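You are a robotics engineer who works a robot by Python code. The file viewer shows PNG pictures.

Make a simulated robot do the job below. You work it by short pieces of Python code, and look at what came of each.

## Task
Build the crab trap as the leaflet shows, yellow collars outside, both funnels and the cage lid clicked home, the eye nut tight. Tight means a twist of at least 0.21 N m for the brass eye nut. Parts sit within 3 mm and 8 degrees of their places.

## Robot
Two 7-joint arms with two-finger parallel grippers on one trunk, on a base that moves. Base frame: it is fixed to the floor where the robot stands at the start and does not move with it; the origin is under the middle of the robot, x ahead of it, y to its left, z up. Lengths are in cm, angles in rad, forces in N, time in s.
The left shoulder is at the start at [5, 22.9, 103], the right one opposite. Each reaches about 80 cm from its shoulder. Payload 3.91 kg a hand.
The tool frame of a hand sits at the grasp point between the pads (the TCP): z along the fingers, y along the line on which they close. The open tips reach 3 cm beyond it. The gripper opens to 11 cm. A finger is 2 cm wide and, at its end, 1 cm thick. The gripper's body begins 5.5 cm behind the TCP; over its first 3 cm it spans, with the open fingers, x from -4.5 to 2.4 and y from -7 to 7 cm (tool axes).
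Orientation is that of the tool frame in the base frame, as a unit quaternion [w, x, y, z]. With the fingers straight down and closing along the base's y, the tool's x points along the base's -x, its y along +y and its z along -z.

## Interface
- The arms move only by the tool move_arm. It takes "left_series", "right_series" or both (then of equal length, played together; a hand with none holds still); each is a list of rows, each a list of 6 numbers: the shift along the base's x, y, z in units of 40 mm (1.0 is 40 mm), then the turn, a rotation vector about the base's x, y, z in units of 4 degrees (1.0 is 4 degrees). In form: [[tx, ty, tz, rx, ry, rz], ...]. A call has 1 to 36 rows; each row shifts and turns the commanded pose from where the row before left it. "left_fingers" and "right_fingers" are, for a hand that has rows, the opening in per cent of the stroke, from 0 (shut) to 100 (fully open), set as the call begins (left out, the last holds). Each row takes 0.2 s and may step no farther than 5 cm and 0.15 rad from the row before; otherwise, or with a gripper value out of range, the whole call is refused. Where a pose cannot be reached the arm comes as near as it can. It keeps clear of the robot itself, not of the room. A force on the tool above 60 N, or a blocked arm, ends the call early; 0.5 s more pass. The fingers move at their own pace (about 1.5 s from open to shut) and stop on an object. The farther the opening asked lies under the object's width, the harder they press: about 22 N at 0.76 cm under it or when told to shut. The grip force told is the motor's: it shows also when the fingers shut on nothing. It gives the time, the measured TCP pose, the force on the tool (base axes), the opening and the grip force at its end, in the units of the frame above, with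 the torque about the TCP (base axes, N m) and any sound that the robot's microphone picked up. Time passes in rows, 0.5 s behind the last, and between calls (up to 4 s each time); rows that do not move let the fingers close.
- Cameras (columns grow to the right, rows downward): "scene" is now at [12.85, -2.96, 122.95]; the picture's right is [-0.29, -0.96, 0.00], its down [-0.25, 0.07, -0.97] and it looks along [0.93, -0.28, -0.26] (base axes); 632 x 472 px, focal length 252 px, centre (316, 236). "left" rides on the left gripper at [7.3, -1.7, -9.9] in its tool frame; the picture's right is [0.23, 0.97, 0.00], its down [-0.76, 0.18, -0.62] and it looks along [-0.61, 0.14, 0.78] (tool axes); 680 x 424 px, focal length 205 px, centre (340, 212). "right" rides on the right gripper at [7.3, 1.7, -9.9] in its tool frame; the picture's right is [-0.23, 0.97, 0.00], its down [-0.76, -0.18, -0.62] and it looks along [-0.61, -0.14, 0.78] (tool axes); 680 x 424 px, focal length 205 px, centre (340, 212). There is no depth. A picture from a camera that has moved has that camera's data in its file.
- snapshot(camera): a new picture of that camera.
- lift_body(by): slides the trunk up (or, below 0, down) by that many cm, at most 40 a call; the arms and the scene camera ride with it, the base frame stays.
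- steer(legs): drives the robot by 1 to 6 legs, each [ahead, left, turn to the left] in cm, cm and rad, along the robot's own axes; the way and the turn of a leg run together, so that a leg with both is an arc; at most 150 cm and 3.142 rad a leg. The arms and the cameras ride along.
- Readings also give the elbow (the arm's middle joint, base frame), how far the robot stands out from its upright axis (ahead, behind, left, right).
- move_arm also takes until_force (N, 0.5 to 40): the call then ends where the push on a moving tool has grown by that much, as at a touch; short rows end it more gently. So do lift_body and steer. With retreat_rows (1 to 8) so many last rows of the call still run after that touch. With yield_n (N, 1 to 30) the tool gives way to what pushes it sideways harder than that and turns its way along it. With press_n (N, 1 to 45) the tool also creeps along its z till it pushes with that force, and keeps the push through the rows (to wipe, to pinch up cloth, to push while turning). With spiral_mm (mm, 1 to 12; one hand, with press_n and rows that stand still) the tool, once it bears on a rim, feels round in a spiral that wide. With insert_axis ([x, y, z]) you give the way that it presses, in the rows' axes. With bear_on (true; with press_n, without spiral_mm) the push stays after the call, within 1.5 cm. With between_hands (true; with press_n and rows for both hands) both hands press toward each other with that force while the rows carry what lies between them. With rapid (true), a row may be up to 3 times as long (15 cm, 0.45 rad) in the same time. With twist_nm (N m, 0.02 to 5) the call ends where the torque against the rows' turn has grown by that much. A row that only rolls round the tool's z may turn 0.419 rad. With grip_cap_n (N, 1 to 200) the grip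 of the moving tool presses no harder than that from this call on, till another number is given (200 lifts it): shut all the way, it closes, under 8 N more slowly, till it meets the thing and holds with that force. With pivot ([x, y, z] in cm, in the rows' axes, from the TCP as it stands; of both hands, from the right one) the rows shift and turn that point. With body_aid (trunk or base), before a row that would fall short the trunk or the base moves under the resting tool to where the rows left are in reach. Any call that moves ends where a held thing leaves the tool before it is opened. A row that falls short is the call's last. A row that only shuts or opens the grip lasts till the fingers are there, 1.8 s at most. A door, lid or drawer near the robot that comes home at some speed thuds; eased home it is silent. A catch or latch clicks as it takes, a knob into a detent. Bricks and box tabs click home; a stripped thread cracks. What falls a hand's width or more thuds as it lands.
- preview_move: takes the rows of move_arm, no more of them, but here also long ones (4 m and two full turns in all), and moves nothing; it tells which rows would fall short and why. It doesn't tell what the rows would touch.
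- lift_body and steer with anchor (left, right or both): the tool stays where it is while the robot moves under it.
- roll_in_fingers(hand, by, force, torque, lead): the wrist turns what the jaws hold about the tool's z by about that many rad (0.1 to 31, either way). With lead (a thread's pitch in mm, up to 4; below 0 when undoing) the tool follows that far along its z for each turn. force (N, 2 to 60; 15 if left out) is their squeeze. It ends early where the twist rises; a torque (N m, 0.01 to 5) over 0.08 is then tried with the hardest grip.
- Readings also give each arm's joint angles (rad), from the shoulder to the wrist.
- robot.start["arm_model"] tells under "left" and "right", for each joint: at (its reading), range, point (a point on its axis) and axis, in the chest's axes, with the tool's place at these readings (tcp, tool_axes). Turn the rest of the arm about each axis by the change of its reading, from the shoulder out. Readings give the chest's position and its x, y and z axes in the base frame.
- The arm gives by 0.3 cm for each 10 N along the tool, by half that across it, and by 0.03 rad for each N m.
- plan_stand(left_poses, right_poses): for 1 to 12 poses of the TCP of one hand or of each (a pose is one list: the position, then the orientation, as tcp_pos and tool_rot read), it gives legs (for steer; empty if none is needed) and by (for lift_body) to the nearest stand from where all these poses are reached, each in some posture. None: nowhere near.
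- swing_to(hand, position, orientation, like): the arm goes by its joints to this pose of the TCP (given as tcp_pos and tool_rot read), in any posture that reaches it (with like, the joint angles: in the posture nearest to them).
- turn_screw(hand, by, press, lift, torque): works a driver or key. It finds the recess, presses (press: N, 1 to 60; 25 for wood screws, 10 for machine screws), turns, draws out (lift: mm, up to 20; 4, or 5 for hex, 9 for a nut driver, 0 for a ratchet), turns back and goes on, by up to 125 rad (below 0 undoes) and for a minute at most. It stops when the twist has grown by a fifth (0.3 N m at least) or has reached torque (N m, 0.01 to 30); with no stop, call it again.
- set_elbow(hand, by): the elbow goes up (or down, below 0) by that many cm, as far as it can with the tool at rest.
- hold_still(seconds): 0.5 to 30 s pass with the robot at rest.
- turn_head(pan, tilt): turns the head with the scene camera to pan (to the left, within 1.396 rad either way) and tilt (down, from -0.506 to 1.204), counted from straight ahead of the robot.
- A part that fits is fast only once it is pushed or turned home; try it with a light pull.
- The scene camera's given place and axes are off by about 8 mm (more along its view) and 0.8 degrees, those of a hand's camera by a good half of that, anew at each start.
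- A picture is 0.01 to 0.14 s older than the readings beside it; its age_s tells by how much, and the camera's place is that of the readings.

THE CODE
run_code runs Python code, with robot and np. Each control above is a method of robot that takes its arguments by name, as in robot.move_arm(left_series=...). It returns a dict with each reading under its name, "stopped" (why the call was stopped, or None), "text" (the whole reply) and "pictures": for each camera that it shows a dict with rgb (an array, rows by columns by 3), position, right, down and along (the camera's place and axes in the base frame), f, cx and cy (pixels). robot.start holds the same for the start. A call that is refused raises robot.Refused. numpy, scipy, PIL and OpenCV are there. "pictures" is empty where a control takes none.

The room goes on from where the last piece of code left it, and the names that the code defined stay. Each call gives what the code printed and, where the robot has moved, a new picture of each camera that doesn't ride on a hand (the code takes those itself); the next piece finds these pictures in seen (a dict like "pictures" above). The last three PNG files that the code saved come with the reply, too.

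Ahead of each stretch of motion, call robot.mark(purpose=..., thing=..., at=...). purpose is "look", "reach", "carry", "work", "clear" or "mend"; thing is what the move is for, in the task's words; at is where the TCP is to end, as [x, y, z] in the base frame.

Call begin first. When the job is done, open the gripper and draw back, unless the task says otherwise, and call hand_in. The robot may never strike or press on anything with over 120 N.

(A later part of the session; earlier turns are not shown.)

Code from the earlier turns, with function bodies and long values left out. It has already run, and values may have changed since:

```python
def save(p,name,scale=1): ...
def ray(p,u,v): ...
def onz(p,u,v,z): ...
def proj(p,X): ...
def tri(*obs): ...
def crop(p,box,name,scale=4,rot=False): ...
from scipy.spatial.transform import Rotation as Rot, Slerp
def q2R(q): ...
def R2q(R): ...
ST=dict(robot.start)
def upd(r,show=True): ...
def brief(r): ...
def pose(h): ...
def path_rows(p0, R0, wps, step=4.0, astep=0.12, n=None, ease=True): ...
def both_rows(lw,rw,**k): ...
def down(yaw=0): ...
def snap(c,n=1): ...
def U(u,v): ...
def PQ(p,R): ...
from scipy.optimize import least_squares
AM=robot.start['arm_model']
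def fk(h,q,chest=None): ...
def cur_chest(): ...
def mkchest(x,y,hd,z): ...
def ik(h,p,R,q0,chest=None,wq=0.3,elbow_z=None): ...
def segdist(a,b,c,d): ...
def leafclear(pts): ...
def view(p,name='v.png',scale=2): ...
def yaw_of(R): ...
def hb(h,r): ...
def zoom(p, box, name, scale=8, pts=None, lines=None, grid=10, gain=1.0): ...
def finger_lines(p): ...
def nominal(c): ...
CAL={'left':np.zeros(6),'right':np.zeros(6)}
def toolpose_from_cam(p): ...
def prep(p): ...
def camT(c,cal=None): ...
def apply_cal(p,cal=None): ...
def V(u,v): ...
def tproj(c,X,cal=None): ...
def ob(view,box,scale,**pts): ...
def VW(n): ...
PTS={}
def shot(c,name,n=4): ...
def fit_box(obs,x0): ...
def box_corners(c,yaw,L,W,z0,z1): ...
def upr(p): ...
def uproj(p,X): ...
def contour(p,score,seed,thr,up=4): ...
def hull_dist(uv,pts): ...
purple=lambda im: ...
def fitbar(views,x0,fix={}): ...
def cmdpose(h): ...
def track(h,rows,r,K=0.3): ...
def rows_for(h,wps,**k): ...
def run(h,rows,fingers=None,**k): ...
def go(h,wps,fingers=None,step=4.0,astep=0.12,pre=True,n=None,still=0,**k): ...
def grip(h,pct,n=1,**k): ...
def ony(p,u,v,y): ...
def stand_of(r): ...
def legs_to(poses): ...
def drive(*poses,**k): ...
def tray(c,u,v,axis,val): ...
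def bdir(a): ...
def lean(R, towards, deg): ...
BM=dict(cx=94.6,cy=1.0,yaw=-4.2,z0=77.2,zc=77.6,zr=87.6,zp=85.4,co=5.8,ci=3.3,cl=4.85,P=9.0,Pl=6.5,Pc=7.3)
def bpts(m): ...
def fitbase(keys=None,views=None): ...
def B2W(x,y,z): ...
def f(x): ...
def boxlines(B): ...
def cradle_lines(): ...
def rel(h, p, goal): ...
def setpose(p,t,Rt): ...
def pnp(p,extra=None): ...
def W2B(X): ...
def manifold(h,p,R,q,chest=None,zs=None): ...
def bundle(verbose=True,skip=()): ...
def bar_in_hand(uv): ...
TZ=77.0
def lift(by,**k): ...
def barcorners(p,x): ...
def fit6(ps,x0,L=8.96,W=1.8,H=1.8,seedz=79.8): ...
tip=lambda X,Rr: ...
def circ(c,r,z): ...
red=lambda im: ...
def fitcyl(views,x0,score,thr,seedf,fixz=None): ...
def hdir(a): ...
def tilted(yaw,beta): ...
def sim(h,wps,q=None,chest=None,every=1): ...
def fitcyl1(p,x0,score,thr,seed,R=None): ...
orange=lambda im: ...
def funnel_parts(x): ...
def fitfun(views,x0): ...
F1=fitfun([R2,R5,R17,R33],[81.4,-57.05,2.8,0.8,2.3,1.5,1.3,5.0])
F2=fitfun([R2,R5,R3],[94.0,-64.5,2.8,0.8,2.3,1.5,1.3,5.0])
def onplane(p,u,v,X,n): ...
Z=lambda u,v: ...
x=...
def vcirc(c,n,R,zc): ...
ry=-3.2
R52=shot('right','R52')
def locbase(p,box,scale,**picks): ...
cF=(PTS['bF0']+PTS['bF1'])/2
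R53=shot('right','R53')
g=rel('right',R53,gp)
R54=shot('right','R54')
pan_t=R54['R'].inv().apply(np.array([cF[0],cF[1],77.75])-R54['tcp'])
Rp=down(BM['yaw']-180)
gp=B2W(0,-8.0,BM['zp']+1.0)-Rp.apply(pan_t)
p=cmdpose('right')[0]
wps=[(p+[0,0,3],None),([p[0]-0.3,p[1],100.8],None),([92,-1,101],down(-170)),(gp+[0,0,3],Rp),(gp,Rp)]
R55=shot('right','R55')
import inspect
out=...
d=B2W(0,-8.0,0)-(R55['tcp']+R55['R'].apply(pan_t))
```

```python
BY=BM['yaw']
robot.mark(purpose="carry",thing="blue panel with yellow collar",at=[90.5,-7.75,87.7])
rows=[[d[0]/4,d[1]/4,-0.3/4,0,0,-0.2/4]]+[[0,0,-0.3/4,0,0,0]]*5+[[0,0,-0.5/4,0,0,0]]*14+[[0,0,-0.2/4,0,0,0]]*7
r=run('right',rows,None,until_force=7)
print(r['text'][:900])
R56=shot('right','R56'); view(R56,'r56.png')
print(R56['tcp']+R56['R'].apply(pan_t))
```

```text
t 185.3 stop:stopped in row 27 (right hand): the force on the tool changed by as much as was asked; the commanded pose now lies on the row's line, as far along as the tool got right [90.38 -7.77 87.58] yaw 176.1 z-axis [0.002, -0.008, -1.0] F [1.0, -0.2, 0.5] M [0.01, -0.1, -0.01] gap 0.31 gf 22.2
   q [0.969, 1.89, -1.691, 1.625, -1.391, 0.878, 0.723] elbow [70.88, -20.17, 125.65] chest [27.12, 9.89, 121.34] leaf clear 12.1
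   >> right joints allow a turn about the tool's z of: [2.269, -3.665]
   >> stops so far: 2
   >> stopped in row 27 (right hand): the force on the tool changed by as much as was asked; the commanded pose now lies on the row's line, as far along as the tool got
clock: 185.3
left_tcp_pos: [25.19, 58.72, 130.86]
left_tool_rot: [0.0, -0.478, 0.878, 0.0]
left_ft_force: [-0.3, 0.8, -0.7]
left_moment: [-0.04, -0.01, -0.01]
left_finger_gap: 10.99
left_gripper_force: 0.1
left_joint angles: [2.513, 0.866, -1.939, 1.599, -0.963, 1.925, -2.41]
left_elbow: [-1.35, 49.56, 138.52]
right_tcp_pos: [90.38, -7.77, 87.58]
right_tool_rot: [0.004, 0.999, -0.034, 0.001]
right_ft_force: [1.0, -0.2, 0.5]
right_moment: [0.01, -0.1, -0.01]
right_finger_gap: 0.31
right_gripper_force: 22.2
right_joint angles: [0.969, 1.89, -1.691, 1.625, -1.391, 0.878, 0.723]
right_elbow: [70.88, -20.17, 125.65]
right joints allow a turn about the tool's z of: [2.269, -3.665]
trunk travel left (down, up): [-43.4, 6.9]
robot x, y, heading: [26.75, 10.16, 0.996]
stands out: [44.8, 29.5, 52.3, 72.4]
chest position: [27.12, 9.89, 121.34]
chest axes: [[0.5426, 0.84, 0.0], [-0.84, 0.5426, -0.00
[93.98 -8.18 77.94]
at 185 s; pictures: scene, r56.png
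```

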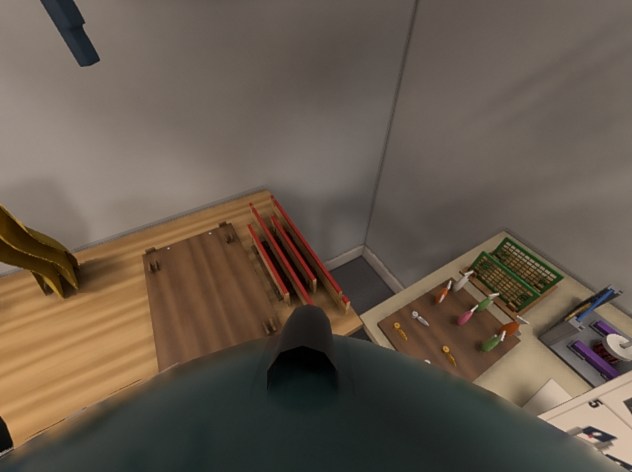

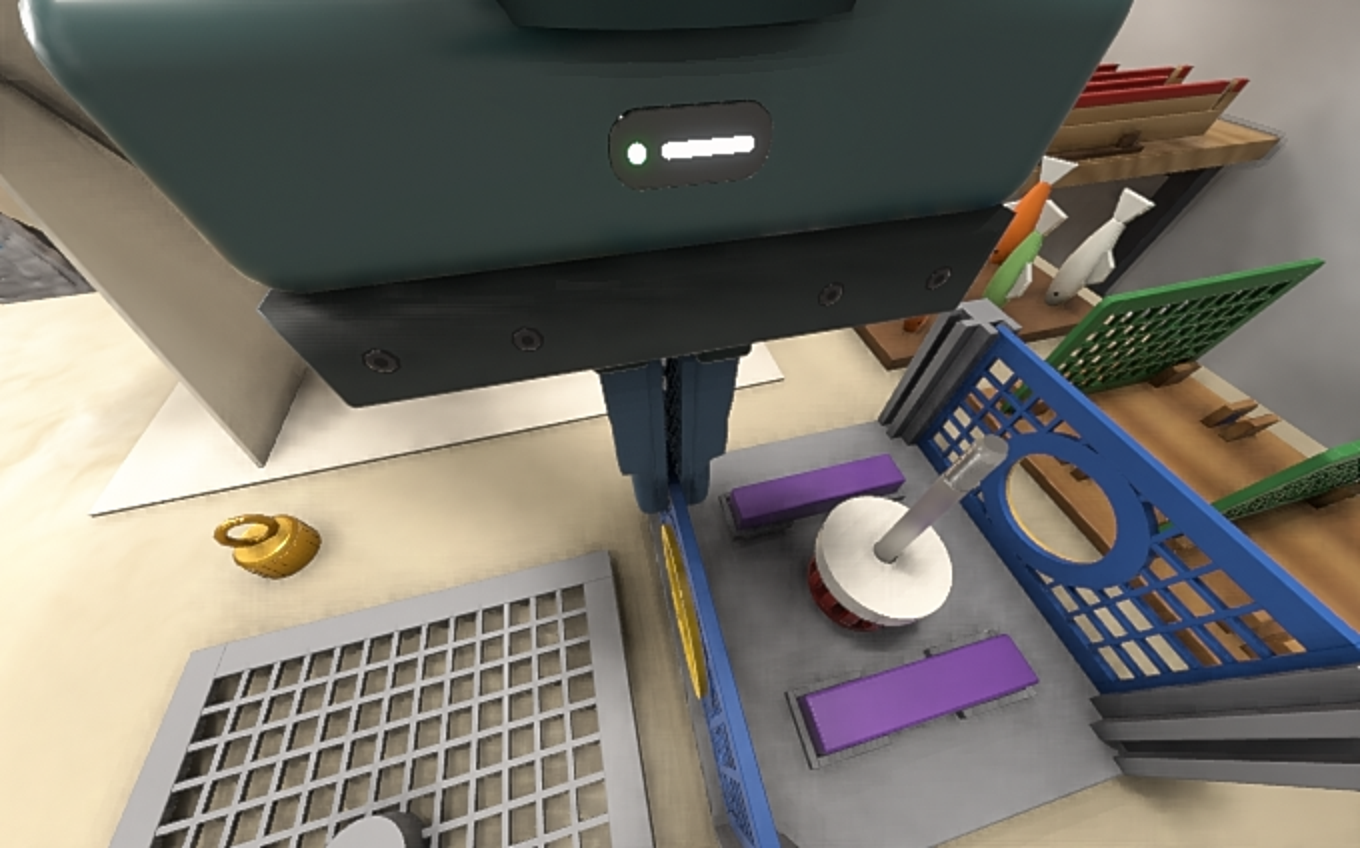

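```python
import inspect
print(F1,F2)
print(AM['right']['range'],AM['left']['range'])
print(fk('right',np.array(ST['right_joint angles'])))
print(ST['left_joint angles'],ST['right_joint angles'])
print(CAL)
```

```text
[ 81.46 -57.12   2.72   0.98   2.32   1.5    1.26   4.75] [ 94.01 -64.55   2.7    1.19   2.35   1.5    1.3    4.88]
[[-1.15192, 2.96706], [-0.40143, 2.56563], [-2.56563, 2.56563], [0.03491, 2.51327], [-2.86234, 2.86234], [-2.00713, 2.00713], [-3.00197, 3.00197]] [[-1.15192, 2.96706], [-0.40143, 2.56563], [-2.56563, 2.56563], [0.03491, 2.51327], [-2.86234, 2.86234], [-2.00713, 2.00713], [-3.00197, 3.00197]]
(array([90.41, -7.84, 87.63]), array([[ 1.  , -0.07,  0.  ],
       [-0.07, -1.  , -0.01],
       [ 0.  ,  0.01, -1.  ]]), array([[ 43.65,   5.14, 121.34],
       [ 49.06,   1.64, 121.34],
       [ 55.16,  -5.18, 123.  ],
       [ 70.7 , -20.25, 125.58],
       [ 77.94, -17.2 , 119.72],
       [ 90.39,  -7.71, 106.63],
       [ 90.39,  -7.75, 101.13]]))
[2.513, 0.866, -1.939, 1.599, -0.963, 1.925, -2.41] [0.969, 1.89, -1.691, 1.625, -1.391, 0.878, 0.723]
{'left': array([ 0.29,  0.2 ,  0.03, -0.  ,  0.01,  0.01]), 'right': array([ 0.3 , -0.31, -0.59, -0.  ,  0.  ,  0.01])}
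at 185 s; pictures: none, as the robot has not moved
```

```python
qR=np.array(ST['right_joint angles']);qL=np.array(ST['left_joint angles'])
for st in [(26.6,-22,50,121.4),(26.6,-30,50,121.4),(26.6,-35,35,121.4),(26.6,-40,35,121.4)]:
    ch=mkchest(*st);print(st)
    for yw in (-270,-240):
        Rg=lean(down(yw),hdir(-90),10)
        q=sim('right',[([80,-50,112],down(-200)),([90,-66,104],down(yw)),([94,-66,92],Rg),([94,-65,80.3],Rg)],qR,ch)
```

```text
(26.6, -22, 50, 121.4)
  sim [ 80 -50 112] err 0.00 0.0 [ 0.93  2.45 -1.16  1.93 -1.13  1.39  0.76] elbow [ 52.06 -60.1  135.64] wrist [ 80. -50. 131.] clear 25.4
  sim [ 90 -66 104] err 0.00 0.0 [ 0.88  2.1  -1.48  1.11 -1.02  1.28  1.38] elbow [ 61.77 -58.86 130.51] wrist [ 89.99 -66.   123.  ] clear 30.5
  sim [ 94 -66  92] err 0.04 0.0 [ 0.84  1.65 -2.03  0.5  -0.26  1.25  0.96] elbow [ 70.48 -53.64 121.13] wrist [ 93.97 -69.26 110.73] clear 22.4
  sim [ 94.  -65.   80.3] err 1.14 1.3 [ 0.16  1.27 -1.77  0.13  0.18  1.22  0.86] elbow [ 70.48 -50.43 110.31] wrist [ 92.82 -67.37  99.47] clear 14.4
  sim [ 80 -50 112] err 0.00 0.0 [ 0.93  2.45 -1.16  1.93 -1.13  1.39  0.76] elbow [ 52.06 -60.1  135.64] wrist [ 80. -50. 131.] clear 25.4
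  sim [ 90 -66 104] err 0.01 0.0 [ 0.95  2.1  -1.48  1.11 -1.08  1.32  0.88] elbow [ 61.44 -59.32 129.65] wrist [ 89.99 -66.   123.  ] clear 30.4
  sim [ 94 -66  92] err 0.04 0.1 [ 0.94  1.65 -2.1   0.5  -0.3   1.25  0.44] elbow [ 70.34 -53.79 121.06] wrist [ 93.96 -69.25 110.73] clear 22.5
  sim [ 94.  -65.   80.3] err 1.14 1.3 [ 0.17  1.27 -1.8   0.14  0.2   1.22  0.34] elbow [ 70.48 -50.43 110.32] wrist [ 92.82 -67.37  99.47] clear 14.4
(26.6, -30, 50, 121.4)
  sim [ 80 -50 112] err 0.00 0.0 [ 0.9   2.32 -0.99  2.04 -1.15  1.42  1.04] elbow [ 55.94 -67.66 134.62] wrist [ 80. -50. 131.] clear 25.4
  sim [ 90 -66 104] err 0.00 0.0 [ 0.81  2.14 -1.35  1.38 -1.08  1.23  1.65] elbow [ 61.36 -66.45 132.16] wrist [ 90. -66. 123.] clear 32.2
  sim [ 94 -66  92] err 0.01 0.0 [ 0.91  1.81 -1.7   0.98 -0.75  1.08  1.34] elbow [ 67.85 -64.01 124.6 ] wrist [ 94.   -69.29 110.72] clear 29.2
  sim [ 94.  -65.   80.3] err 0.01 0.0 [ 0.59  1.5  -1.82  0.72 -0.26  0.92  1.08] elbow [ 72.19 -59.17 117.6 ] wrist [ 94.   -68.29  99.02] clear 23.6
  sim [ 80 -50 112] err 0.00 0.0 [ 0.9   2.32 -0.99  2.04 -1.15  1.42  1.04] elbow [ 55.94 -67.66 134.62] wrist [ 80. -50. 131.] clear 25.4
  sim [ 90 -66 104] err 0.00 0.0 [ 0.88  2.13 -1.36  1.38 -1.14  1.27  1.14] elbow [ 61.07 -67.01 131.14] wrist [ 90. -66. 123.] clear 32.1
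  sim [ 94 -66  92] err 0.01 0.0 [ 0.99  1.82 -1.74  0.98 -0.8   1.1   0.83] elbow [ 67.6  -64.29 124.21] wrist [ 94.   -69.29 110.72] clear 29.2
  sim [ 94.  -65.   80.3] err 0.01 0.0 [ 0.64  1.49 -1.88  0.72 -0.24  0.92  0.55] elbow [ 72.24 -59.11 117.63] wrist [ 94.   -68.29  99.02] clear 23.6
(26.6, -35, 35, 121.4)
  sim [ 80 -50 112] err 0.01 0.0 [ 1.54  1.52 -1.22  1.95 -1.45  1.87  1.42] elbow [ 64.46 -74.11 121.97] wrist [ 80.   -50.01 131.  ] clear 25.4
  sim [ 90 -66 104] err 0.00 0.0 [ 1.41  1.63 -1.37  1.43 -1.57  1.61  1.99] elbow [ 61.76 -76.26 121.79] wrist [ 90. -66. 123.] clear 34.8
  sim [ 94 -66  92] err 0.00 0.0 [ 1.16  1.46 -1.48  1.07 -1.27  1.24  1.72] elbow [ 65.47 -73.09 119.42] wrist [ 94.   -69.3  110.71] clear 35.1
  sim [ 94.  -65.   80.3] err 0.00 0.0 [ 0.91  1.24 -1.5   0.81 -1.11  1.02  1.56] elbow [ 68.03 -68.97 114.16] wrist [ 94.   -68.3   99.01] clear 31.2
  sim [ 80 -50 112] err 0.01 0.0 [ 1.54  1.52 -1.22  1.95 -1.45  1.87  1.42] elbow [ 64.46 -74.11 121.97] wrist [ 80.   -50.01 131.  ] clear 25.4
  sim [ 90 -66 104] err 0.00 0.0 [ 1.41  1.63 -1.37  1.43 -1.57  1.61  1.46] elbow [ 61.76 -76.26 121.79] wrist [ 90. -66. 123.] clear 34.8
  sim [ 94 -66  92] err 0.00 0.0 [ 1.16  1.46 -1.48  1.07 -1.27  1.24  1.19] elbow [ 65.47 -73.09 119.42] wrist [ 94.   -69.3  110.71] clear 35.1
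  sim [ 94.  -65.   80.3] err 0.00 0.0 [ 0.91  1.24 -1.5   0.81 -1.11  1.02  1.04] elbow [ 68.04 -68.97 114.16] wrist [ 94.   -68.3   99.01] clear 31.2
(26.6, -40, 35, 121.4)
  sim [ 80 -50 112] err 0.01 0.0 [ 1.63  1.37 -1.33  1.94 -1.45  1.85  1.54] elbow [ 67.52 -75.97 122.39] wrist [ 80.   -50.01 131.  ] clear 25.4
  sim [ 90 -66 104] err 0.00 0.0 [ 1.5   1.56 -1.45  1.5  -1.57  1.62  2.12] elbow [ 63.43 -79.99 121.49] wrist [ 90. -66. 123.] clear 34.8
  sim [ 94 -66  92] err 0.00 0.0 [ 1.25  1.42 -1.56  1.17 -1.32  1.22  1.86] elbow [ 66.32 -77.23 119.37] wrist [ 94.   -69.3  110.71] clear 36.1
  sim [ 94.  -65.   80.3] err 0.00 0.0 [ 0.99  1.22 -1.58  0.93 -1.18  0.98  1.73] elbow [ 68.73 -73.17 114.56] wrist [ 94.   -68.3   99.01] clear 33.5
  sim [ 80 -50 112] err 0.01 0.0 [ 1.63  1.37 -1.33  1.94 -1.45  1.85  1.54] elbow [ 67.52 -75.97 122.39] wrist [ 80.   -50.01 131.  ] clear 25.4
  sim [ 90 -66 104] err 0.00 0.0 [ 1.5   1.56 -1.45  1.5  -1.57  1.62  1.6 ] elbow [ 63.43 -79.99 121.49] wrist [ 90. -66. 123.] clear 34.8
  sim [ 94 -66  92] err 0.00 0.0 [ 1.25  1.42 -1.56  1.17 -1.32  1.22  1.34] elbow [ 66.32 -77.23 119.37] wrist [ 94.   -69.3  110.71] clear 36.1
  sim [ 94.  -65.   80.3] err 0.00 0.0 [ 0.99  1.22 -1.58  0.93 -1.18  0.98  1.2 ] elbow [ 68.73 -73.17 114.56] wrist [ 94.   -68.3   99.01] clear 33.5
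at 185 s; pictures: none, as the robot has not moved
```

```python
for st in [(27,-30,-35,121.4),(27,-40,-35,121.4),(27,-40,-50,121.4),(27,-50,-35,121.4)]:
    ch=mkchest(*st);print(st)
    Rg=lean(down(0),hdir(180),8)
    q=sim('left',[([65,-35,115],down(st[2])),([78,-57,104],down(0)),([81.4,-57,92],Rg),([81.4,-57,80.3],Rg)],qL,ch)
    manifold('left',np.array([81.4,-57,80.3]),Rg,q,ch,zs=[115,122])
```

```text
(27, -30, -35, 121.4)
  sim [ 65 -35 115] err 0.00 0.0 [ 2.35  0.84 -1.99  2.17 -1.05  1.46 -1.95] elbow [ 70.09  -5.46 136.27] wrist [ 65. -35. 134.] clear 26.5
  sim [ 78 -57 104] err 0.01 0.0 [ 1.86  0.17 -2.08  1.06 -1.09  1.33 -1.76] elbow [ 70.64 -28.49 129.16] wrist [ 77.99 -56.99 123.  ] clear 22.8
  sim [ 81.4 -57.   92. ] err 0.00 0.0 [ 1.65  0.1  -2.2   0.95 -1.26  1.1  -1.74] elbow [ 70.46 -30.69 122.78] wrist [ 78.75 -57.   110.82] clear 14.2
  sim [ 81.4 -57.   80.3] err 0.01 0.0 [ 1.36 -0.03 -2.23  0.61 -1.28  0.99 -1.86] elbow [ 67.44 -33.27 113.72] wrist [ 78.74 -56.99  99.12] clear 6.6
  ez 115 err 0.00 ok [ 1.41 -0.08 -2.47  0.61 -1.02  0.92 -1.9 ] elbow [ 66.83 -34.43 115.  ] clear 7.7
  ez 122 err 0.34 LIM [ 1.51 -0.28 -3.16  0.66 -0.16  0.76 -2.14] elbow [ 63.57 -38.12 117.61] clear 10.9
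(27, -40, -35, 121.4)
  sim [ 65 -35 115] err 0.00 0.0 [ 2.48  1.23 -2.02  2.37 -1.08  1.66 -2.05] elbow [ 67.27  -5.26 130.26] wrist [ 65. -35. 134.] clear 26.5
  sim [ 78 -57 104] err 0.01 0.0 [ 1.95  0.5  -2.08  1.51 -1.21  1.29 -1.66] elbow [ 73.55 -28.29 130.77] wrist [ 77.99 -56.99 123.  ] clear 23.5
  sim [ 81.4 -57.   92. ] err 0.00 0.0 [ 1.75  0.43 -2.21  1.42 -1.46  1.04 -1.59] elbow [ 74.26 -31.03 125.29] wrist [ 78.75 -57.   110.82] clear 15.5
  sim [ 81.4 -57.   80.3] err 0.00 0.0 [ 1.49  0.33 -2.26  1.2  -1.53  0.87 -1.6 ] elbow [ 73.44 -34.05 117.8 ] wrist [ 78.75 -57.    99.12] clear 8.4
  ez 115 err 0.00 ok [ 1.38  0.4  -2.03  1.2  -1.71  1.   -1.61] elbow [ 73.58 -32.   115.  ] clear 6.3
  ez 122 err 0.00 LIM [ 1.65  0.15 -2.66  1.2  -1.11  0.63 -1.69] elbow [ 71.55 -38.88 122.  ] clear 11.9
(27, -40, -50, 121.4)
  sim [ 65 -35 115] err 0.42 0.4 [ 2.45  1.66 -1.77  2.51 -1.02  2.01 -2.15] elbow [ 71.45  -9.04 120.62] wrist [ 65.45 -35.16 134.23] clear 17.4
  sim [ 78 -57 104] err 0.01 0.0 [ 1.92  0.97 -1.97  1.8  -1.41  1.42 -1.5 ] elbow [ 78.23 -27.21 127.08] wrist [ 77.99 -56.99 123.  ] clear 21.9
  sim [ 81.4 -57.   92. ] err 0.00 0.0 [ 1.7   0.91 -2.09  1.71 -1.7   1.16 -1.44] elbow [ 78.77 -29.52 123.02] wrist [ 78.75 -57.   110.82] clear 14.7
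  sim [ 81.4 -57.   80.3] err 0.00 0.0 [ 1.45  0.79 -2.13  1.5  -1.8   0.93 -1.4 ] elbow [ 78.29 -33.18 117.46] wrist [ 78.75 -57.    99.12] clear 8.8
  ez 115 err 0.00 ok [ 1.31  0.83 -1.92  1.5  -1.9   1.04 -1.44] elbow [ 78.06 -31.48 115.  ] clear 7.2
  ez 122 err 0.00 ok [ 1.66  0.64 -2.52  1.5  -1.6   0.71 -1.36] elbow [ 77.65 -37.53 122.  ] clear 12.0
(27, -50, -35, 121.4)
  sim [ 65 -35 115] err 0.02 0.0 [ 2.34  1.67 -1.71  2.46 -1.1   2.01 -2.24] elbow [ 61.59  -8.37 120.49] wrist [ 65.   -35.01 134.  ] clear 22.1
  sim [ 78 -57 104] err 0.01 0.0 [ 1.84  0.88 -1.86  1.81 -1.43  1.45 -1.63] elbow [ 74.13 -27.37 126.41] wrist [ 77.99 -56.99 123.  ] clear 21.3
  sim [ 81.4 -57.   92. ] err 0.00 0.0 [ 1.63  0.83 -1.99  1.72 -1.74  1.19 -1.58] elbow [ 74.91 -29.31 121.87] wrist [ 78.75 -57.   110.82] clear 13.7
  sim [ 81.4 -57.   80.3] err 0.00 0.0 [ 1.39  0.71 -2.05  1.52 -1.87  0.97 -1.56] elbow [ 74.8  -32.52 116.11] wrist [ 78.75 -57.    99.12] clear 7.2
  ez 115 err 0.00 ok [ 1.34  0.73 -1.96  1.52 -1.91  1.02 -1.57] elbow [ 74.54 -31.82 115.  ] clear 6.4
  ez 122 err 0.00 ok [ 1.65  0.53 -2.5   1.52 -1.62  0.69 -1.49] elbow [ 75.06 -37.85 122.  ] clear 11.7
at 185 s; pictures: none, as the robot has not moved
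```

```python
BY=BM['yaw']
def best(h,p,R,q,ch,zs):
    rg=np.array(AM[h]['range']);Rm=R.as_matrix();o=[]
    for ez in zs:
        x,e,ea,pts=ik(h,np.array(p,float),R,q,ch,wq=0.02,elbow_z=ez);o.append('[ez%.0f e%.2f el%.2f clr%.1f]'%(pts[3][2],e,x[3],leafclear(pts)))
    return ' '.join(o)
qL0=np.array([1.6,0.5,-2.0,0.8,-1.2,1.2,2.0]);qR0=np.array([1.5,0.8,-2.0,0.8,-1.0,1.2,2.0])
for st in [(30,0,0,118),(32,0,0,118),(32,0,0,121.4),(34,0,0,121.4),(30,0,10,121.4),(32,3,5,121.4)]:
    ch=mkchest(*st);print(st)
    for lr in (0,15):
        RL=lean(down(BY-90),bdir(180),lr);RR=lean(down(BY+90),bdir(180),lr)
        pL=B2W(0,9.7,82.15)-RL.apply([0,0,1.8]);pR=B2W(0,-9.7,82.15)-RR.apply([0,0,1.8])
        print('  lean',lr,'L',best('left',pL,RL,qL0,ch,[112,125]),'R',best('right',pR,RR,qR0,ch,[115,130]))
```

```text
(30, 0, 0, 118)
  lean 0 L [ez111 e1.43 el0.13 clr10.0] [ez111 e1.43 el0.15 clr10.1] R [ez110 e0.61 el0.14 clr3.6] [ez111 e0.63 el0.19 clr4.0]
  lean 15 L [ez112 e0.00 el0.76 clr11.9] [ez118 e0.03 el0.76 clr11.3] R [ez115 e0.00 el0.85 clr4.9] [ez119 e0.04 el0.86 clr6.2]
(32, 0, 0, 118)
  lean 0 L [ez111 e0.06 el0.17 clr10.4] [ez112 e0.18 el0.28 clr11.1] R [ez115 e0.00 el0.50 clr6.7] [ez115 e0.08 el0.52 clr6.9]
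  lean 15 L [ez112 e0.00 el0.93 clr12.6] [ez119 e0.02 el0.94 clr12.0] R [ez115 e0.00 el1.01 clr5.4] [ez120 e0.03 el1.01 clr7.2]
(32, 0, 0, 121.4)
  lean 0 L [ez112 e0.73 el0.13 clr10.4] [ez113 e0.74 el0.16 clr10.6] R [ez114 e0.02 el0.27 clr5.8] [ez114 e0.16 el0.33 clr6.3]
  lean 15 L [ez112 e0.00 el0.84 clr12.3] [ez120 e0.02 el0.84 clr11.9] R [ez115 e0.00 el0.92 clr5.3] [ez121 e0.03 el0.93 clr7.3]
(34, 0, 0, 121.4)
  lean 0 L [ez112 e0.00 el0.47 clr13.0] [ez116 e0.05 el0.48 clr12.9] R [ez115 e0.00 el0.64 clr7.3] [ez118 e0.05 el0.65 clr8.9]
  lean 15 L [ez112 e0.00 el1.00 clr12.9] [ez121 e0.01 el1.00 clr12.5] R [ez115 e0.00 el1.07 clr5.7] [ez122 e0.02 el1.07 clr8.2]
(30, 0, 10, 121.4)
  lean 0 L [ez113 e5.00 el0.13 clr9.9] [ez113 e5.00 el0.13 clr9.9] R [ez115 e0.00 el0.66 clr7.3] [ez118 e0.05 el0.67 clr9.0]
  lean 15 L [ez112 e1.47 el0.13 clr8.9] [ez112 e1.47 el0.14 clr9.0] R [ez115 e0.00 el1.08 clr5.6] [ez122 e0.02 el1.08 clr8.1]
(32, 3, 5, 121.4)
  lean 0 L [ez112 e2.69 el0.13 clr10.9] [ez112 e2.69 el0.13 clr10.9] R [ez115 e0.00 el0.72 clr7.2] [ez119 e0.04 el0.72 clr9.3]
  lean 15 L [ez112 e0.00 el0.52 clr11.4] [ez116 e0.05 el0.53 clr11.1] R [ez115 e0.00 el1.12 clr5.5] [ez122 e0.02 el1.12 clr8.2]
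at 185 s; pictures: none, as the robot has not moved
```

```python
def pq(p,R): return [float(x) for x in p]+[float(x) for x in R2q(R)]
RL=lean(down(BY-90),bdir(180),5);pL=B2W(0,9.7,82.15)-RL.apply([0,0,1.8])
RR=down(BY-180);pR=B2W(-3.6,-8,87.6)
try:
    r=robot.plan_stand(left_poses=[pq(pL,RL)],right_poses=[pq(pR,RR)]);print(r['text'][:600])
except Exception as e: print(e)
def ev(h,p,R,q,ch):
    x,e,ea,pts=ik(h,np.array(p,float),R,q,ch,wq=0.02,elbow_z=118)
    return 'e%.2f el%.2f clr%.1f'%(e,x[3],leafclear(pts))
print('left funnel')
for st in [(30,0,-5,118),(30,0,0,118),(32,0,-3,118),(32,-3,-3,118),(32,0,-3,121.4),(32,-5,0,118)]:
    ch=mkchest(*st);o=[]
    for lr in (0,8,15):
        RL=lean(down(BY-90),bdir(180),lr);pL=B2W(0,9.7,82.15)-RL.apply([0,0,1.8]);o.append('L%d '%lr+ev('left',pL,RL,qL0,ch))
    for lr in (0,15):
        RR=lean(down(BY-180),bdir(180),lr);pR=B2W(0,-8,85.3)-RR.apply([0,0,2.5]);o.append('R%d '%lr+ev('right',pR,RR,qR,ch))
    print(st,' | '.join(o))
print('right funnel')
for st in [(30,0,8,118),(30,-4,8,118),(32,0,5,118),(32,-3,5,118),(32,0,5,121.4),(32,-5,8,121.4),(30,-8,12,121.4)]:
    ch=mkchest(*st);o=[]
    for lr in (0,8):
        RR=lean(down(BY+90),bdir(180),lr);pR=B2W(0,-9.7,82.15)-RR.apply([0,0,1.8]);o.append('R%d '%lr+ev('right',pR,RR,qR0,ch))
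    for lr in (15,25):
        RL=lean(down(BY+180),bdir(180),lr);pL=B2W(-4,8,85.3)-RL.apply([0,0,2.5]);o.append('L%d '%lr+ev('left',pL,RL,np.array([1.6,0.5,-2.0,0.8,-1.2,1.2,0.5]),ch))
    print(st,' | '.join(o))
```

```text
legs: [[0.0, -15.0, 0.0], [0.0, 0.0, -1.047]]
by: -20.0
left funnel
(30, 0, -5, 118) L0 e0.09 el0.27 clr10.9 | L8 e0.00 el0.73 clr12.5 | L15 e0.00 el0.94 clr12.3 | R0 e1.81 el0.13 clr6.1 | R15 e0.00 el0.71 clr7.5
(30, 0, 0, 118) L0 e1.43 el0.13 clr10.0 | L8 e0.03 el0.45 clr11.1 | L15 e0.00 el0.76 clr11.3 | R0 e0.37 el0.10 clr6.5 | R15 e0.00 el0.91 clr7.9
(32, 0, -3, 118) L0 e0.02 el0.52 clr12.7 | L8 e0.00 el0.84 clr13.2 | L15 e0.00 el1.03 clr12.7 | R0 e0.04 el0.31 clr7.7 | R15 e0.00 el0.96 clr8.0
(32, -3, -3, 118) L0 e0.01 el0.61 clr12.6 | L8 e0.00 el0.90 clr13.2 | L15 e0.00 el1.07 clr12.6 | R0 e0.45 el0.10 clr6.6 | R15 e0.00 el0.89 clr8.1
(32, 0, -3, 121.4) L0 e0.04 el0.31 clr11.7 | L8 e0.00 el0.74 clr13.1 | L15 e0.00 el0.94 clr12.6 | R0 e0.38 el0.11 clr7.4 | R15 e0.00 el0.89 clr8.0
(32, -5, 0, 118) L0 e0.02 el0.46 clr11.3 | L8 e0.00 el0.82 clr12.4 | L15 e0.00 el1.01 clr12.1 | R0 e0.09 el0.23 clr7.2 | R15 e0.00 el0.93 clr8.3
right funnel
(30, 0, 8, 118) R0 e0.00 el0.68 clr8.2 | R8 e0.00 el0.94 clr7.9 | L15 e0.00 el0.90 clr9.4 | L25 e0.00 el1.13 clr6.9
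(30, -4, 8, 118) R0 e0.01 el0.56 clr7.3 | R8 e0.00 el0.85 clr7.9 | L15 e0.00 el0.97 clr9.4 | L25 e0.00 el1.19 clr6.9
(32, 0, 5, 118) R0 e0.00 el0.76 clr8.9 | R8 e0.00 el1.00 clr8.1 | L15 e0.00 el1.13 clr9.7 | L25 e0.00 el1.32 clr6.9
(32, -3, 5, 118) R0 e0.00 el0.68 clr8.4 | R8 e0.00 el0.93 clr8.1 | L15 e0.00 el1.18 clr9.7 | L25 e0.00 el1.37 clr6.9
(32, 0, 5, 121.4) R0 e0.00 el0.65 clr8.8 | R8 e0.00 el0.91 clr8.1 | L15 e0.00 el1.07 clr9.7 | L25 e0.00 el1.26 clr6.9
(32, -5, 8, 121.4) R0 e0.00 el0.64 clr9.1 | R8 e0.00 el0.90 clr8.5 | L15 e0.00 el1.07 clr9.5 | L25 e0.00 el1.26 clr6.9
(30, -8, 12, 121.4) R0 e0.01 el0.45 clr7.7 | R8 e0.00 el0.78 clr8.2 | L15 e0.00 el0.82 clr9.0 | L25 e0.00 el1.07 clr6.9
at 185 s; pictures: scene
```

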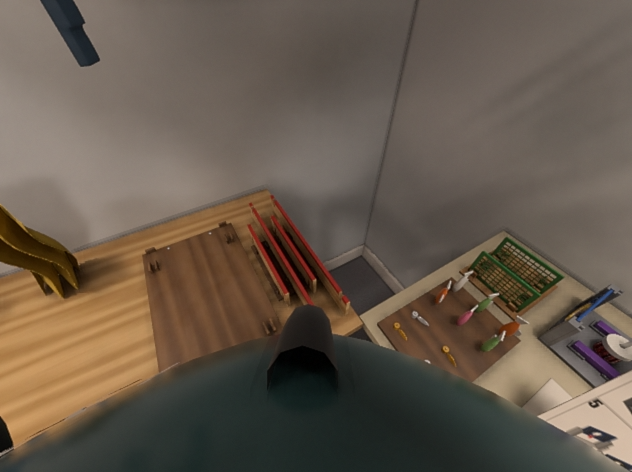

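```python
robot.mark(purpose="clear",thing="blue panel with yellow collar",at=[95,-10,106])
p0,R0_=cmdpose('right')
r=run('right',[[0]*6]*2,22)
r=go('right',[(p0+[0,0,4],None),(p0+[0.5,-0.3,9],down(-190)),([95,-10,106],down(-258))])
R57=shot('right','R57')
robot.mark(purpose="reach",thing="orange funnel",at=[90,-64,106])
r=drive((26.6,-30,45))
print(pose('right')[0],yaw_of(pose('right')[1]))
R58=shot('right','R58'); view(R58,'r58.png')
```

```text
t 186.3 stop:None right [90.33 -7.77 87.67] yaw 176.1 z-axis [0.002, -0.008, -1.0] F [0.4, -1.0, 0.3] M [0.0, 0.01, 0.0] gap 2.41 gf 0.1
   q [0.969, 1.888, -1.693, 1.625, -1.391, 0.876, 0.724] elbow [70.68, -20.01, 125.7] chest [27.13, 9.88, 121.35] leaf clear 12.0
   >> right joints allow a turn about the tool's z of: [2.269, -3.665]
   >> stops so far: 2
t 189.5 stop:None right [ 95.02  -9.86 106.09] yaw 102.3 z-axis [0.004, 0.005, -1.0] F [-0.3, -0.3, 0.2] M [0.0, -0.01, 0.03] gap 2.41 gf 0.0
   q [0.888, 2.056, -1.171, 1.492, -1.248, 1.375, 1.82] elbow [67.47, -21.89, 129.91] chest [27.13, 9.88, 121.36] leaf clear 24.4
   >> right joints allow a turn about the tool's z of: [1.222, -4.712]
   >> stops so far: 2
t 192.6 stopped: None
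  left [35.26, 18.17, 130.81] [0.0, -0.384, 0.923, 0.0] F [-0.9, 0.2, 0.1] M [-0.01, -0.03, 0.02] gap 10.99 gf 0.0
  right [89.22, -63.31, 105.99] [-0.003, 0.71, -0.704, 0.002] F [1.1, -0.3, 0.1] M [0.02, -0.03, 0.02] gap 2.41 gf 0.0
  >> stops so far: 2
  robot [26.73, -29.64, 0.79] deg 45.3 chest [26.96, -29.81, 121.32] elbows [7.49, 15.07, 138.44] [60.11, -69.08, 130.19] out [44.8, 29.5, 52.3, 74.0]
[ 89.22 -63.31 105.99] 90.4859606039744
at 193 s; pictures: scene, r58.png
```

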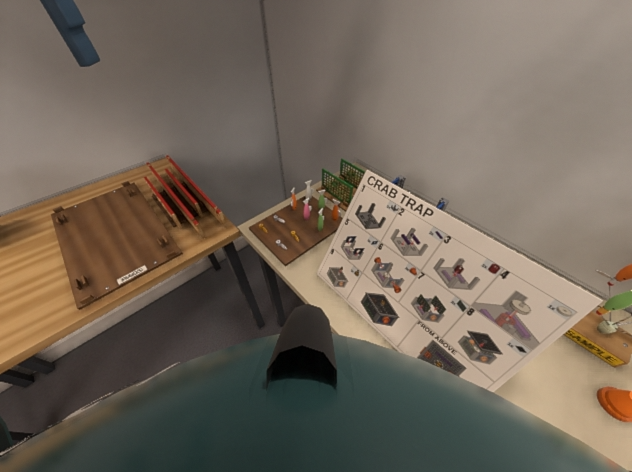

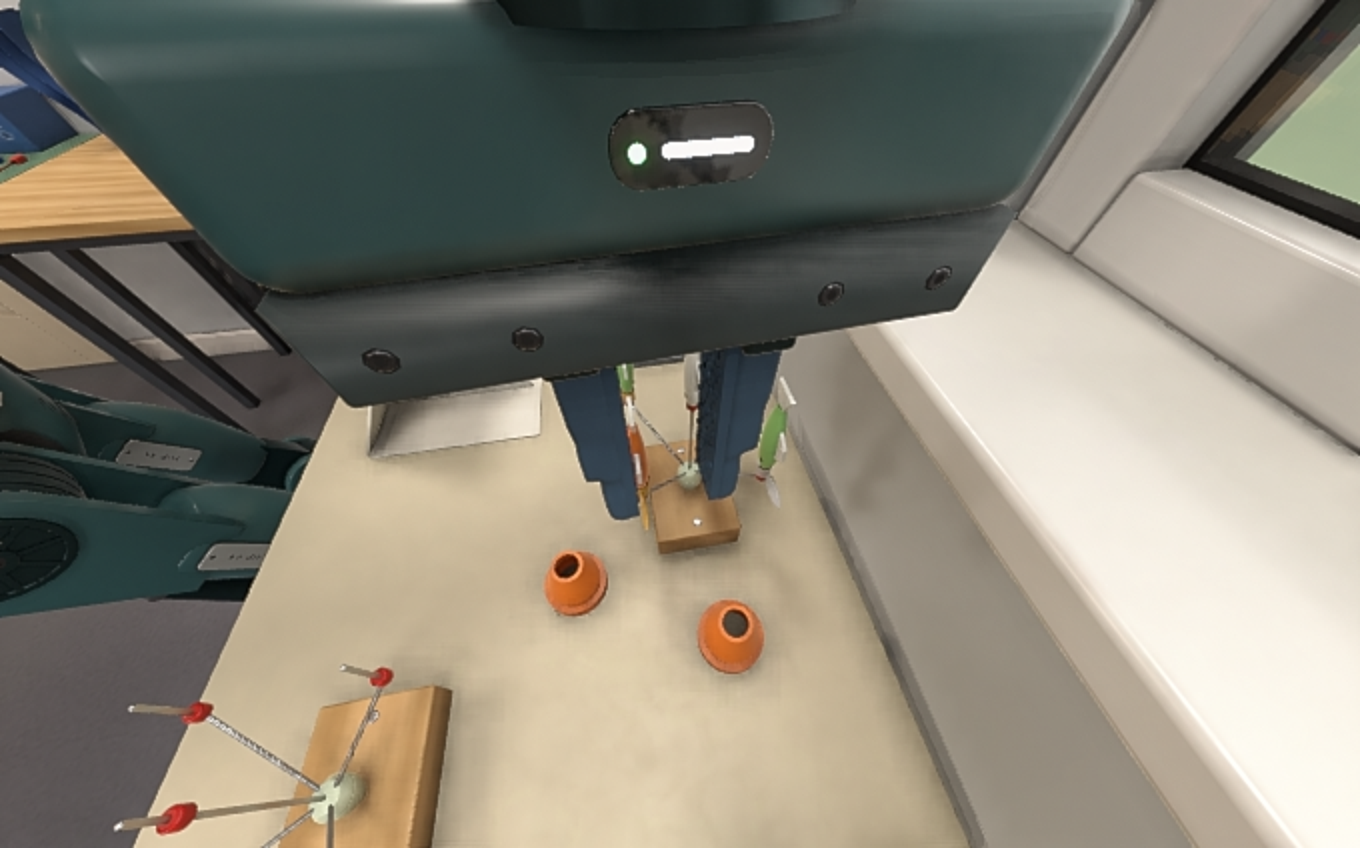

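```python
def fitfun1(p,x0,shape=None):
    c=contour(p,orange,uproj(p,[x0[0],x0[1],TZ+1.5]),0.4)[::3]
    sh=np.array([2.72,1.1,2.32,1.6,1.28,4.9]) if shape is None else shape
    def f(x): return np.min([hull_dist(uproj(p,B),c) for B in funnel_parts(np.r_[x[:2],x[2],sh[1:]])],0)
    s=least_squares(f,[x0[0],x0[1],2.72],loss='cauchy',f_scale=0.4);print(s.x,'med',np.median(abs(s.fun)).round(2));return s.x
fa=fitfun1(R58,F1);fb=fitfun1(R58,F2)
L_=[]
pts=np.r_[np.vstack(funnel_parts(np.r_[fa[:2],F1[2:]])),np.vstack(funnel_parts(np.r_[fb[:2],F2[2:]]))]
zoom(R58,(250,170,420,350),'z.png',6)
zoom(R58,(0,150,200,330),'z2.png',6)
```

```text
[ 81.53 -57.17   2.52] med 0.5
[ 94.22 -64.41   2.54] med 0.24
at 193 s; pictures: z.png, z2.png
```

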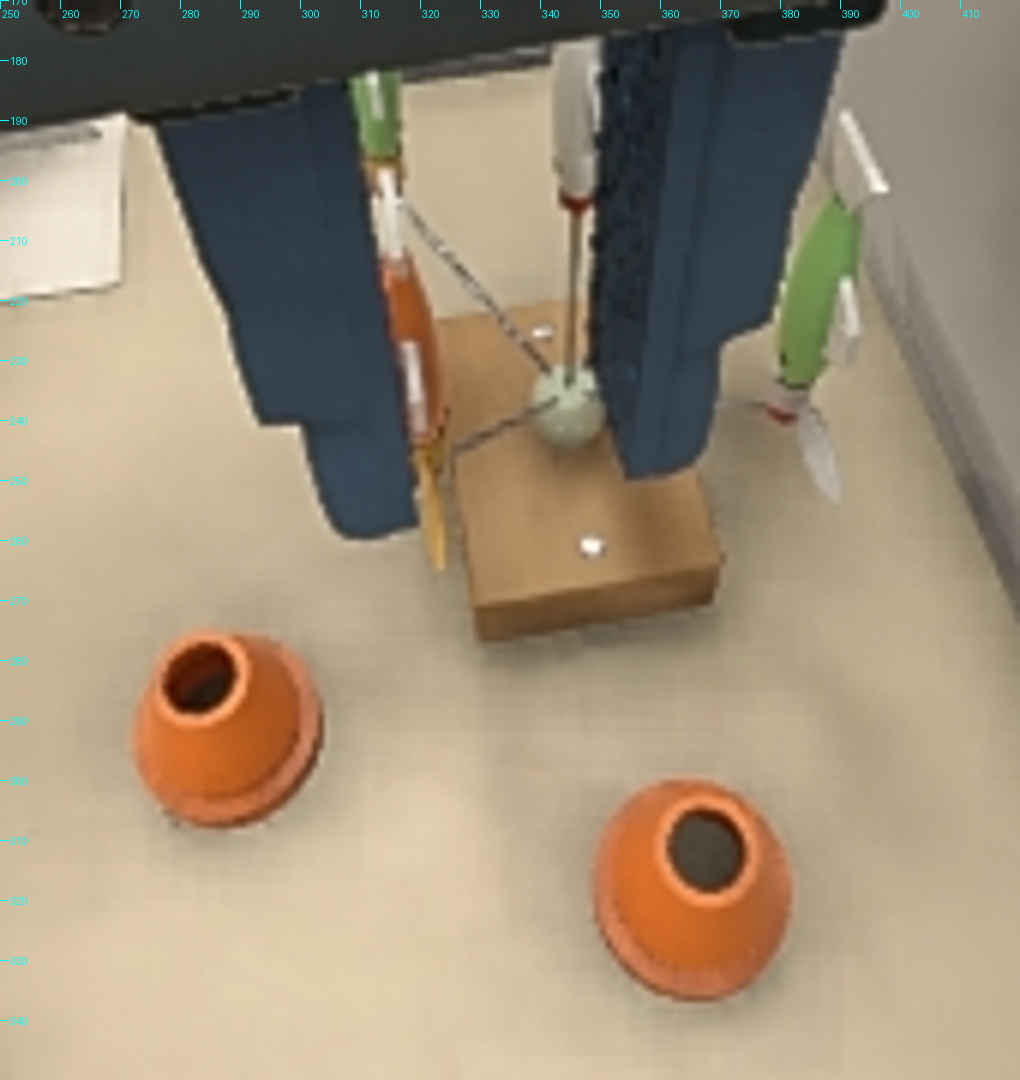

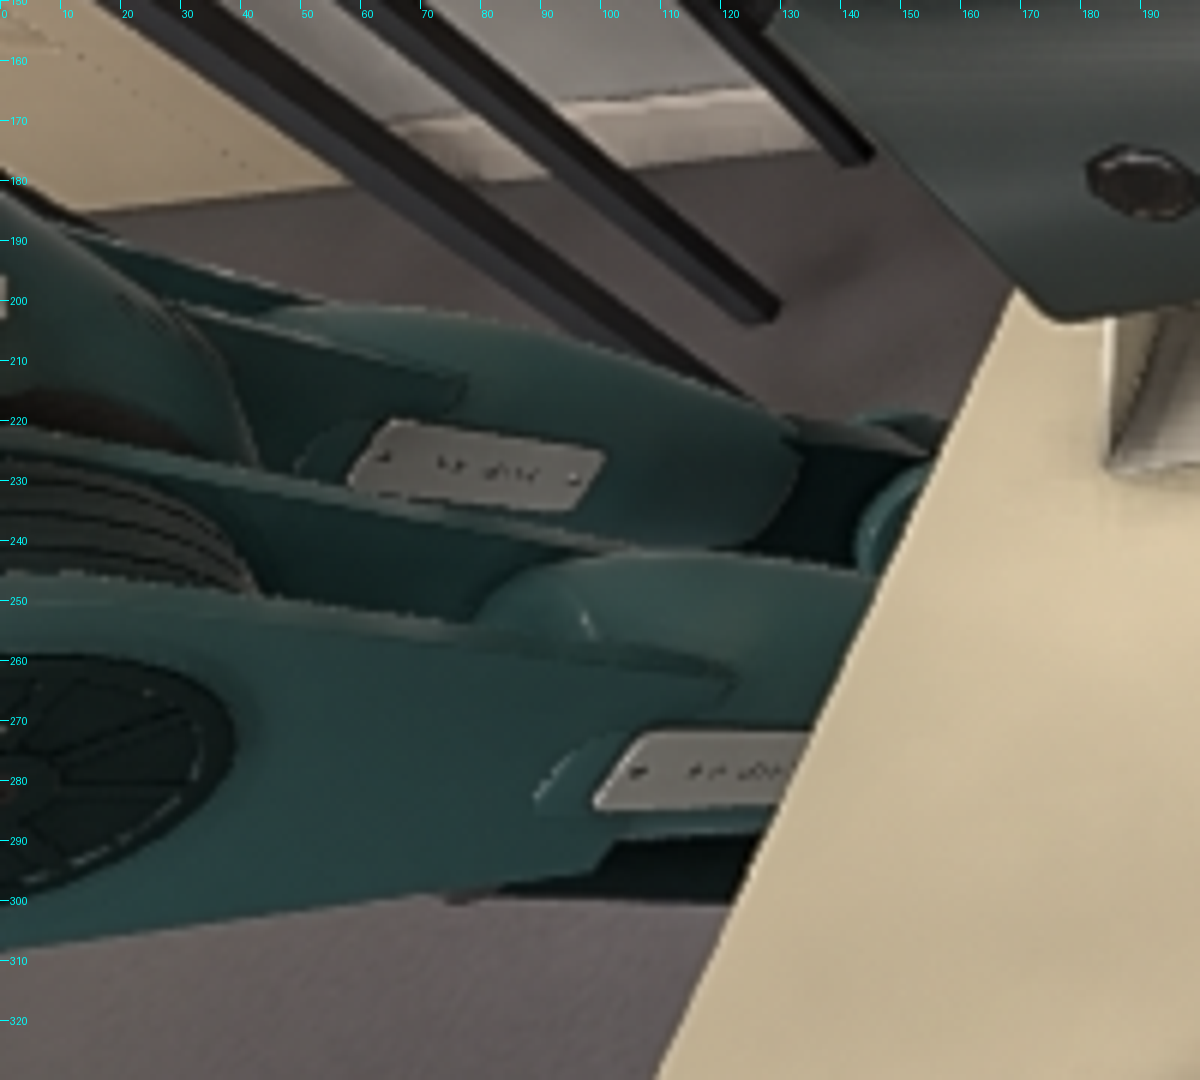

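```python
for u,v in[(440,570),(836,500)]:
    print([onz(R58,*V(250+u/6,170+v/6),z) for z in (87,89.5)])
for u,v in[(201,677),(706,850)]: print(onz(R58,*V(250+u/6,170+v/6),TZ+4.9))
Rg=lean(down(-270),hdir(-90),8)
Fm=np.array([94.2,-64.45,TZ])       # mouth centre
G=Fm+[0,0,0.3]-Rg.apply([0,0,3.0]); print(G)
robot.mark(purpose="reach",thing="orange funnel",at=list(G))
r=go('right',[([93,-67,98],lean(down(-270),hdir(-90),5)),(G-Rg.apply([0,0,7.5]),Rg)],fingers=75)
R59=shot('right','R59'); view(R59,'r59.png')
```

```text
[array([ 88.61, -57.65,  87.  ]), array([ 88.56, -58.78,  89.5 ])]
[array([ 99.17, -58.05,  87.  ]), array([ 98.22, -59.15,  89.5 ])]
[ 81.6  -56.98  81.9 ]
[ 94.09 -64.46  81.9 ]
[ 94.2  -64.87  80.27]
t 194.4 stop:None right [ 94.3  -65.92  87.68] yaw 89.9 z-axis [-0.006, 0.135, -0.991] F [0.1, 0.2, 0.2] M [0.01, -0.01, 0.01] gap 8.21 gf 0.1
   q [0.859, 1.641, -1.625, 0.927, -0.853, 1.038, 1.398] elbow [68.71, -64.62, 121.42] chest [26.98, -29.82, 121.32] leaf clear 28.6
   >> right joints allow a turn about the tool's z of: [1.571, -4.363]
   >> stops so far: 2
at 194 s; pictures: scene, r59.png
```

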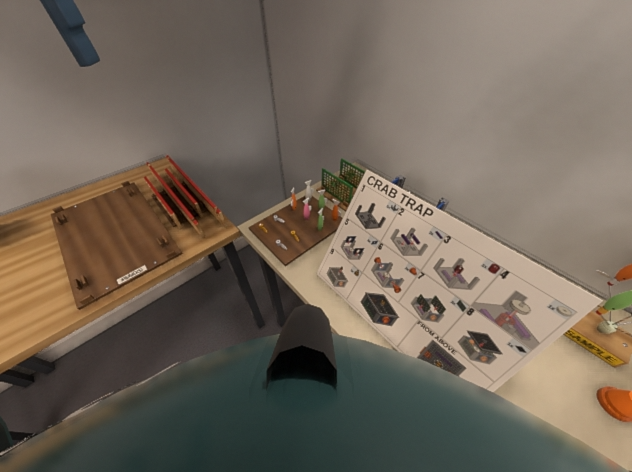

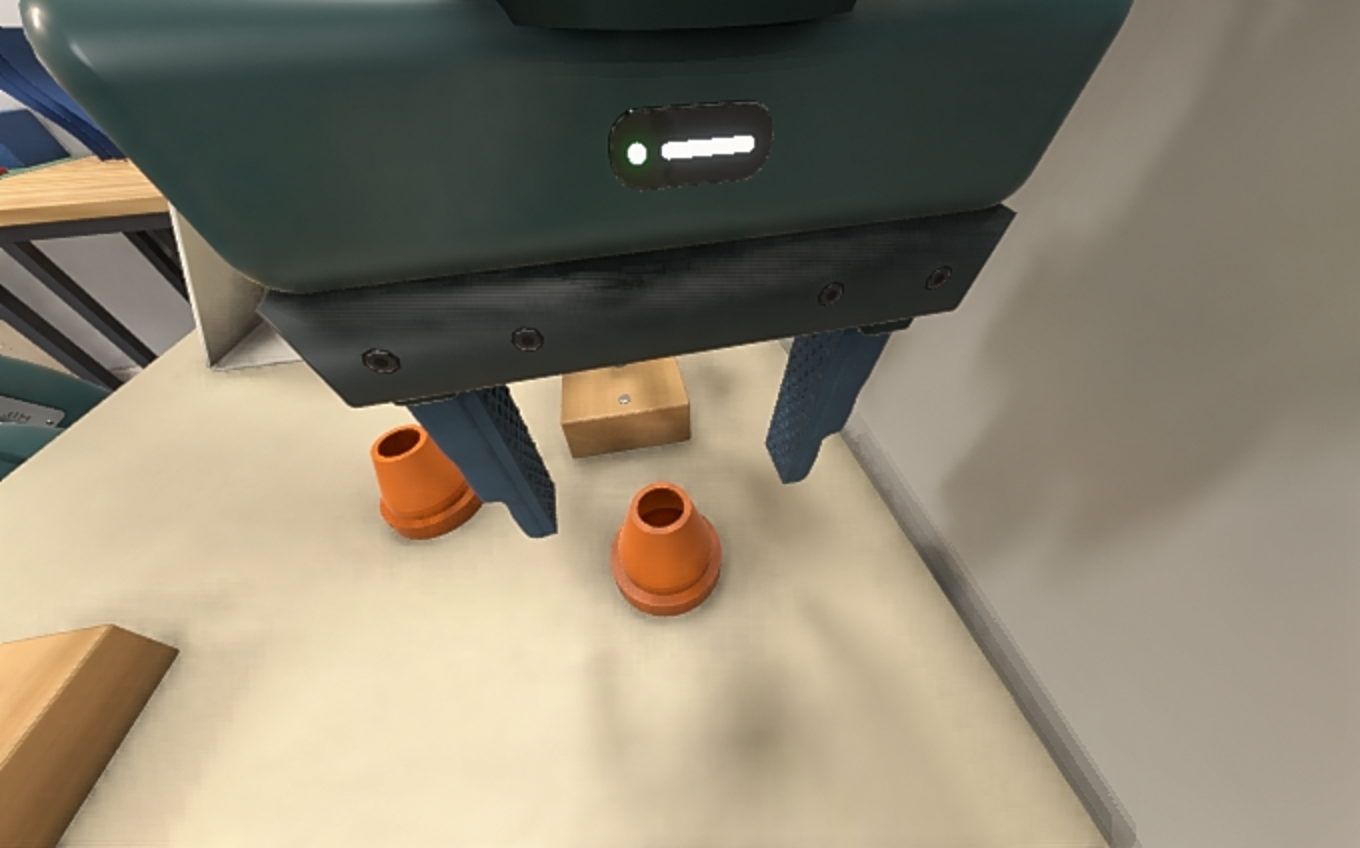

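```python
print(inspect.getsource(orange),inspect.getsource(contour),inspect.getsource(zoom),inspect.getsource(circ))
x=fitfun([R58,R59],np.r_[94.2,-64.45,F2[2:]])
fb=fitfun1(R59,x)
def ring(c,r,z,n=24): 
    a=np.linspace(0,2*np.pi,n+1);return np.c_[c[0]+r*np.cos(a),c[1]+r*np.sin(a),np.full(n+1,z)]
zoom(R59,(295,230,375,320),'z.png',11)
zoom(R59,(180,200,260,280),'z2.png',11)
```

```text
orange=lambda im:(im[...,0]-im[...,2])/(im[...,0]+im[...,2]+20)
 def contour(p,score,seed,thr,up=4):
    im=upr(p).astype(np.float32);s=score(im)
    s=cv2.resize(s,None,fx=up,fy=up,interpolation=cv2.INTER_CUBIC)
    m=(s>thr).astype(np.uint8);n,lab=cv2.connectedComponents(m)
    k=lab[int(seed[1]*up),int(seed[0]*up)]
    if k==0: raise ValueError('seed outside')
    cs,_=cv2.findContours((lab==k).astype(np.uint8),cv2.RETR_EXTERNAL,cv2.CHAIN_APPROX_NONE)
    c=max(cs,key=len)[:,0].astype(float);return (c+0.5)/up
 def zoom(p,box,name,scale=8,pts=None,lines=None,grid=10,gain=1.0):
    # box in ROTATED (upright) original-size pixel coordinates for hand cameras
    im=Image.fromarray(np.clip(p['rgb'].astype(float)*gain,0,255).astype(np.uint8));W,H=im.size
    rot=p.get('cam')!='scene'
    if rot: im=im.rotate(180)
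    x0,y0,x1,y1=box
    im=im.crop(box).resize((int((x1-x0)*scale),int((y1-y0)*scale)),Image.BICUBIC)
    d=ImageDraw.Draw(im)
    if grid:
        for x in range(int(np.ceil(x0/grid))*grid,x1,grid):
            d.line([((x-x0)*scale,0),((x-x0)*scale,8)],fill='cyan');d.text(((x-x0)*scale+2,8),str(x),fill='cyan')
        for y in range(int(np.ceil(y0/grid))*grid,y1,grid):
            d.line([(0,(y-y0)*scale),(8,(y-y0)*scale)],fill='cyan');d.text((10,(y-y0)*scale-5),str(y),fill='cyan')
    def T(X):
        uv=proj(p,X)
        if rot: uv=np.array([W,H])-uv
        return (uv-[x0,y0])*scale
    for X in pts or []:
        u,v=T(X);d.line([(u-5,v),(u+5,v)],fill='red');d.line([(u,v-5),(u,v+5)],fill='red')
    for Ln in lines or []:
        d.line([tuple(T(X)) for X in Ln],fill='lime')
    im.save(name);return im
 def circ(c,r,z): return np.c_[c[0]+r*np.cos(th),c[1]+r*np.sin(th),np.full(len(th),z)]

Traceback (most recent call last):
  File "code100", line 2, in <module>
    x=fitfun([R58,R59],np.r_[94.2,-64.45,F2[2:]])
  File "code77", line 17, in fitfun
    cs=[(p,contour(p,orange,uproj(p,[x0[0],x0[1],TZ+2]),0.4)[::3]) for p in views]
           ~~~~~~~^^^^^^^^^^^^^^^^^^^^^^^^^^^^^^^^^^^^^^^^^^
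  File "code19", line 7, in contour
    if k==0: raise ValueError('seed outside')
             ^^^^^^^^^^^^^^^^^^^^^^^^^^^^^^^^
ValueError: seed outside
at 194 s; pictures: none, as the robot has not moved
```

```python
def ring(c,r,z,n=24): 
    a=np.linspace(0,2*np.pi,n+1);return np.c_[c[0]+r*np.cos(a),c[1]+r*np.sin(a),np.full(n+1,z)]
c=contour(R59,orange,(333,280),0.36)[::3]
def f(x): return np.min([hull_dist(uproj(R59,B),c) for B in funnel_parts(np.r_[x[:3],1.1,2.3,1.6,x[3:5]])],0)
s=least_squares(f,[94.2,-64.45,2.72,1.28,4.9],loss='cauchy',f_scale=0.4);x=s.x;print(x,np.median(abs(s.fun)))
zoom(R59,(295,230,375,320),'z.png',11,lines=[ring(x,x[2],TZ),ring(x,x[2],TZ+1.1),ring(x,x[3],TZ+x[4]),ring(x,2.3,TZ+1.1)])
zoom(R59,(295,230,375,320),'z1.png',11)
zoom(R59,(180,200,260,280),'z2.png',11)
```

```text
[ 93.93 -64.62   2.69   1.27   5.01] 0.1419335100571999
at 194 s; pictures: z.png, z1.png, z2.png
```

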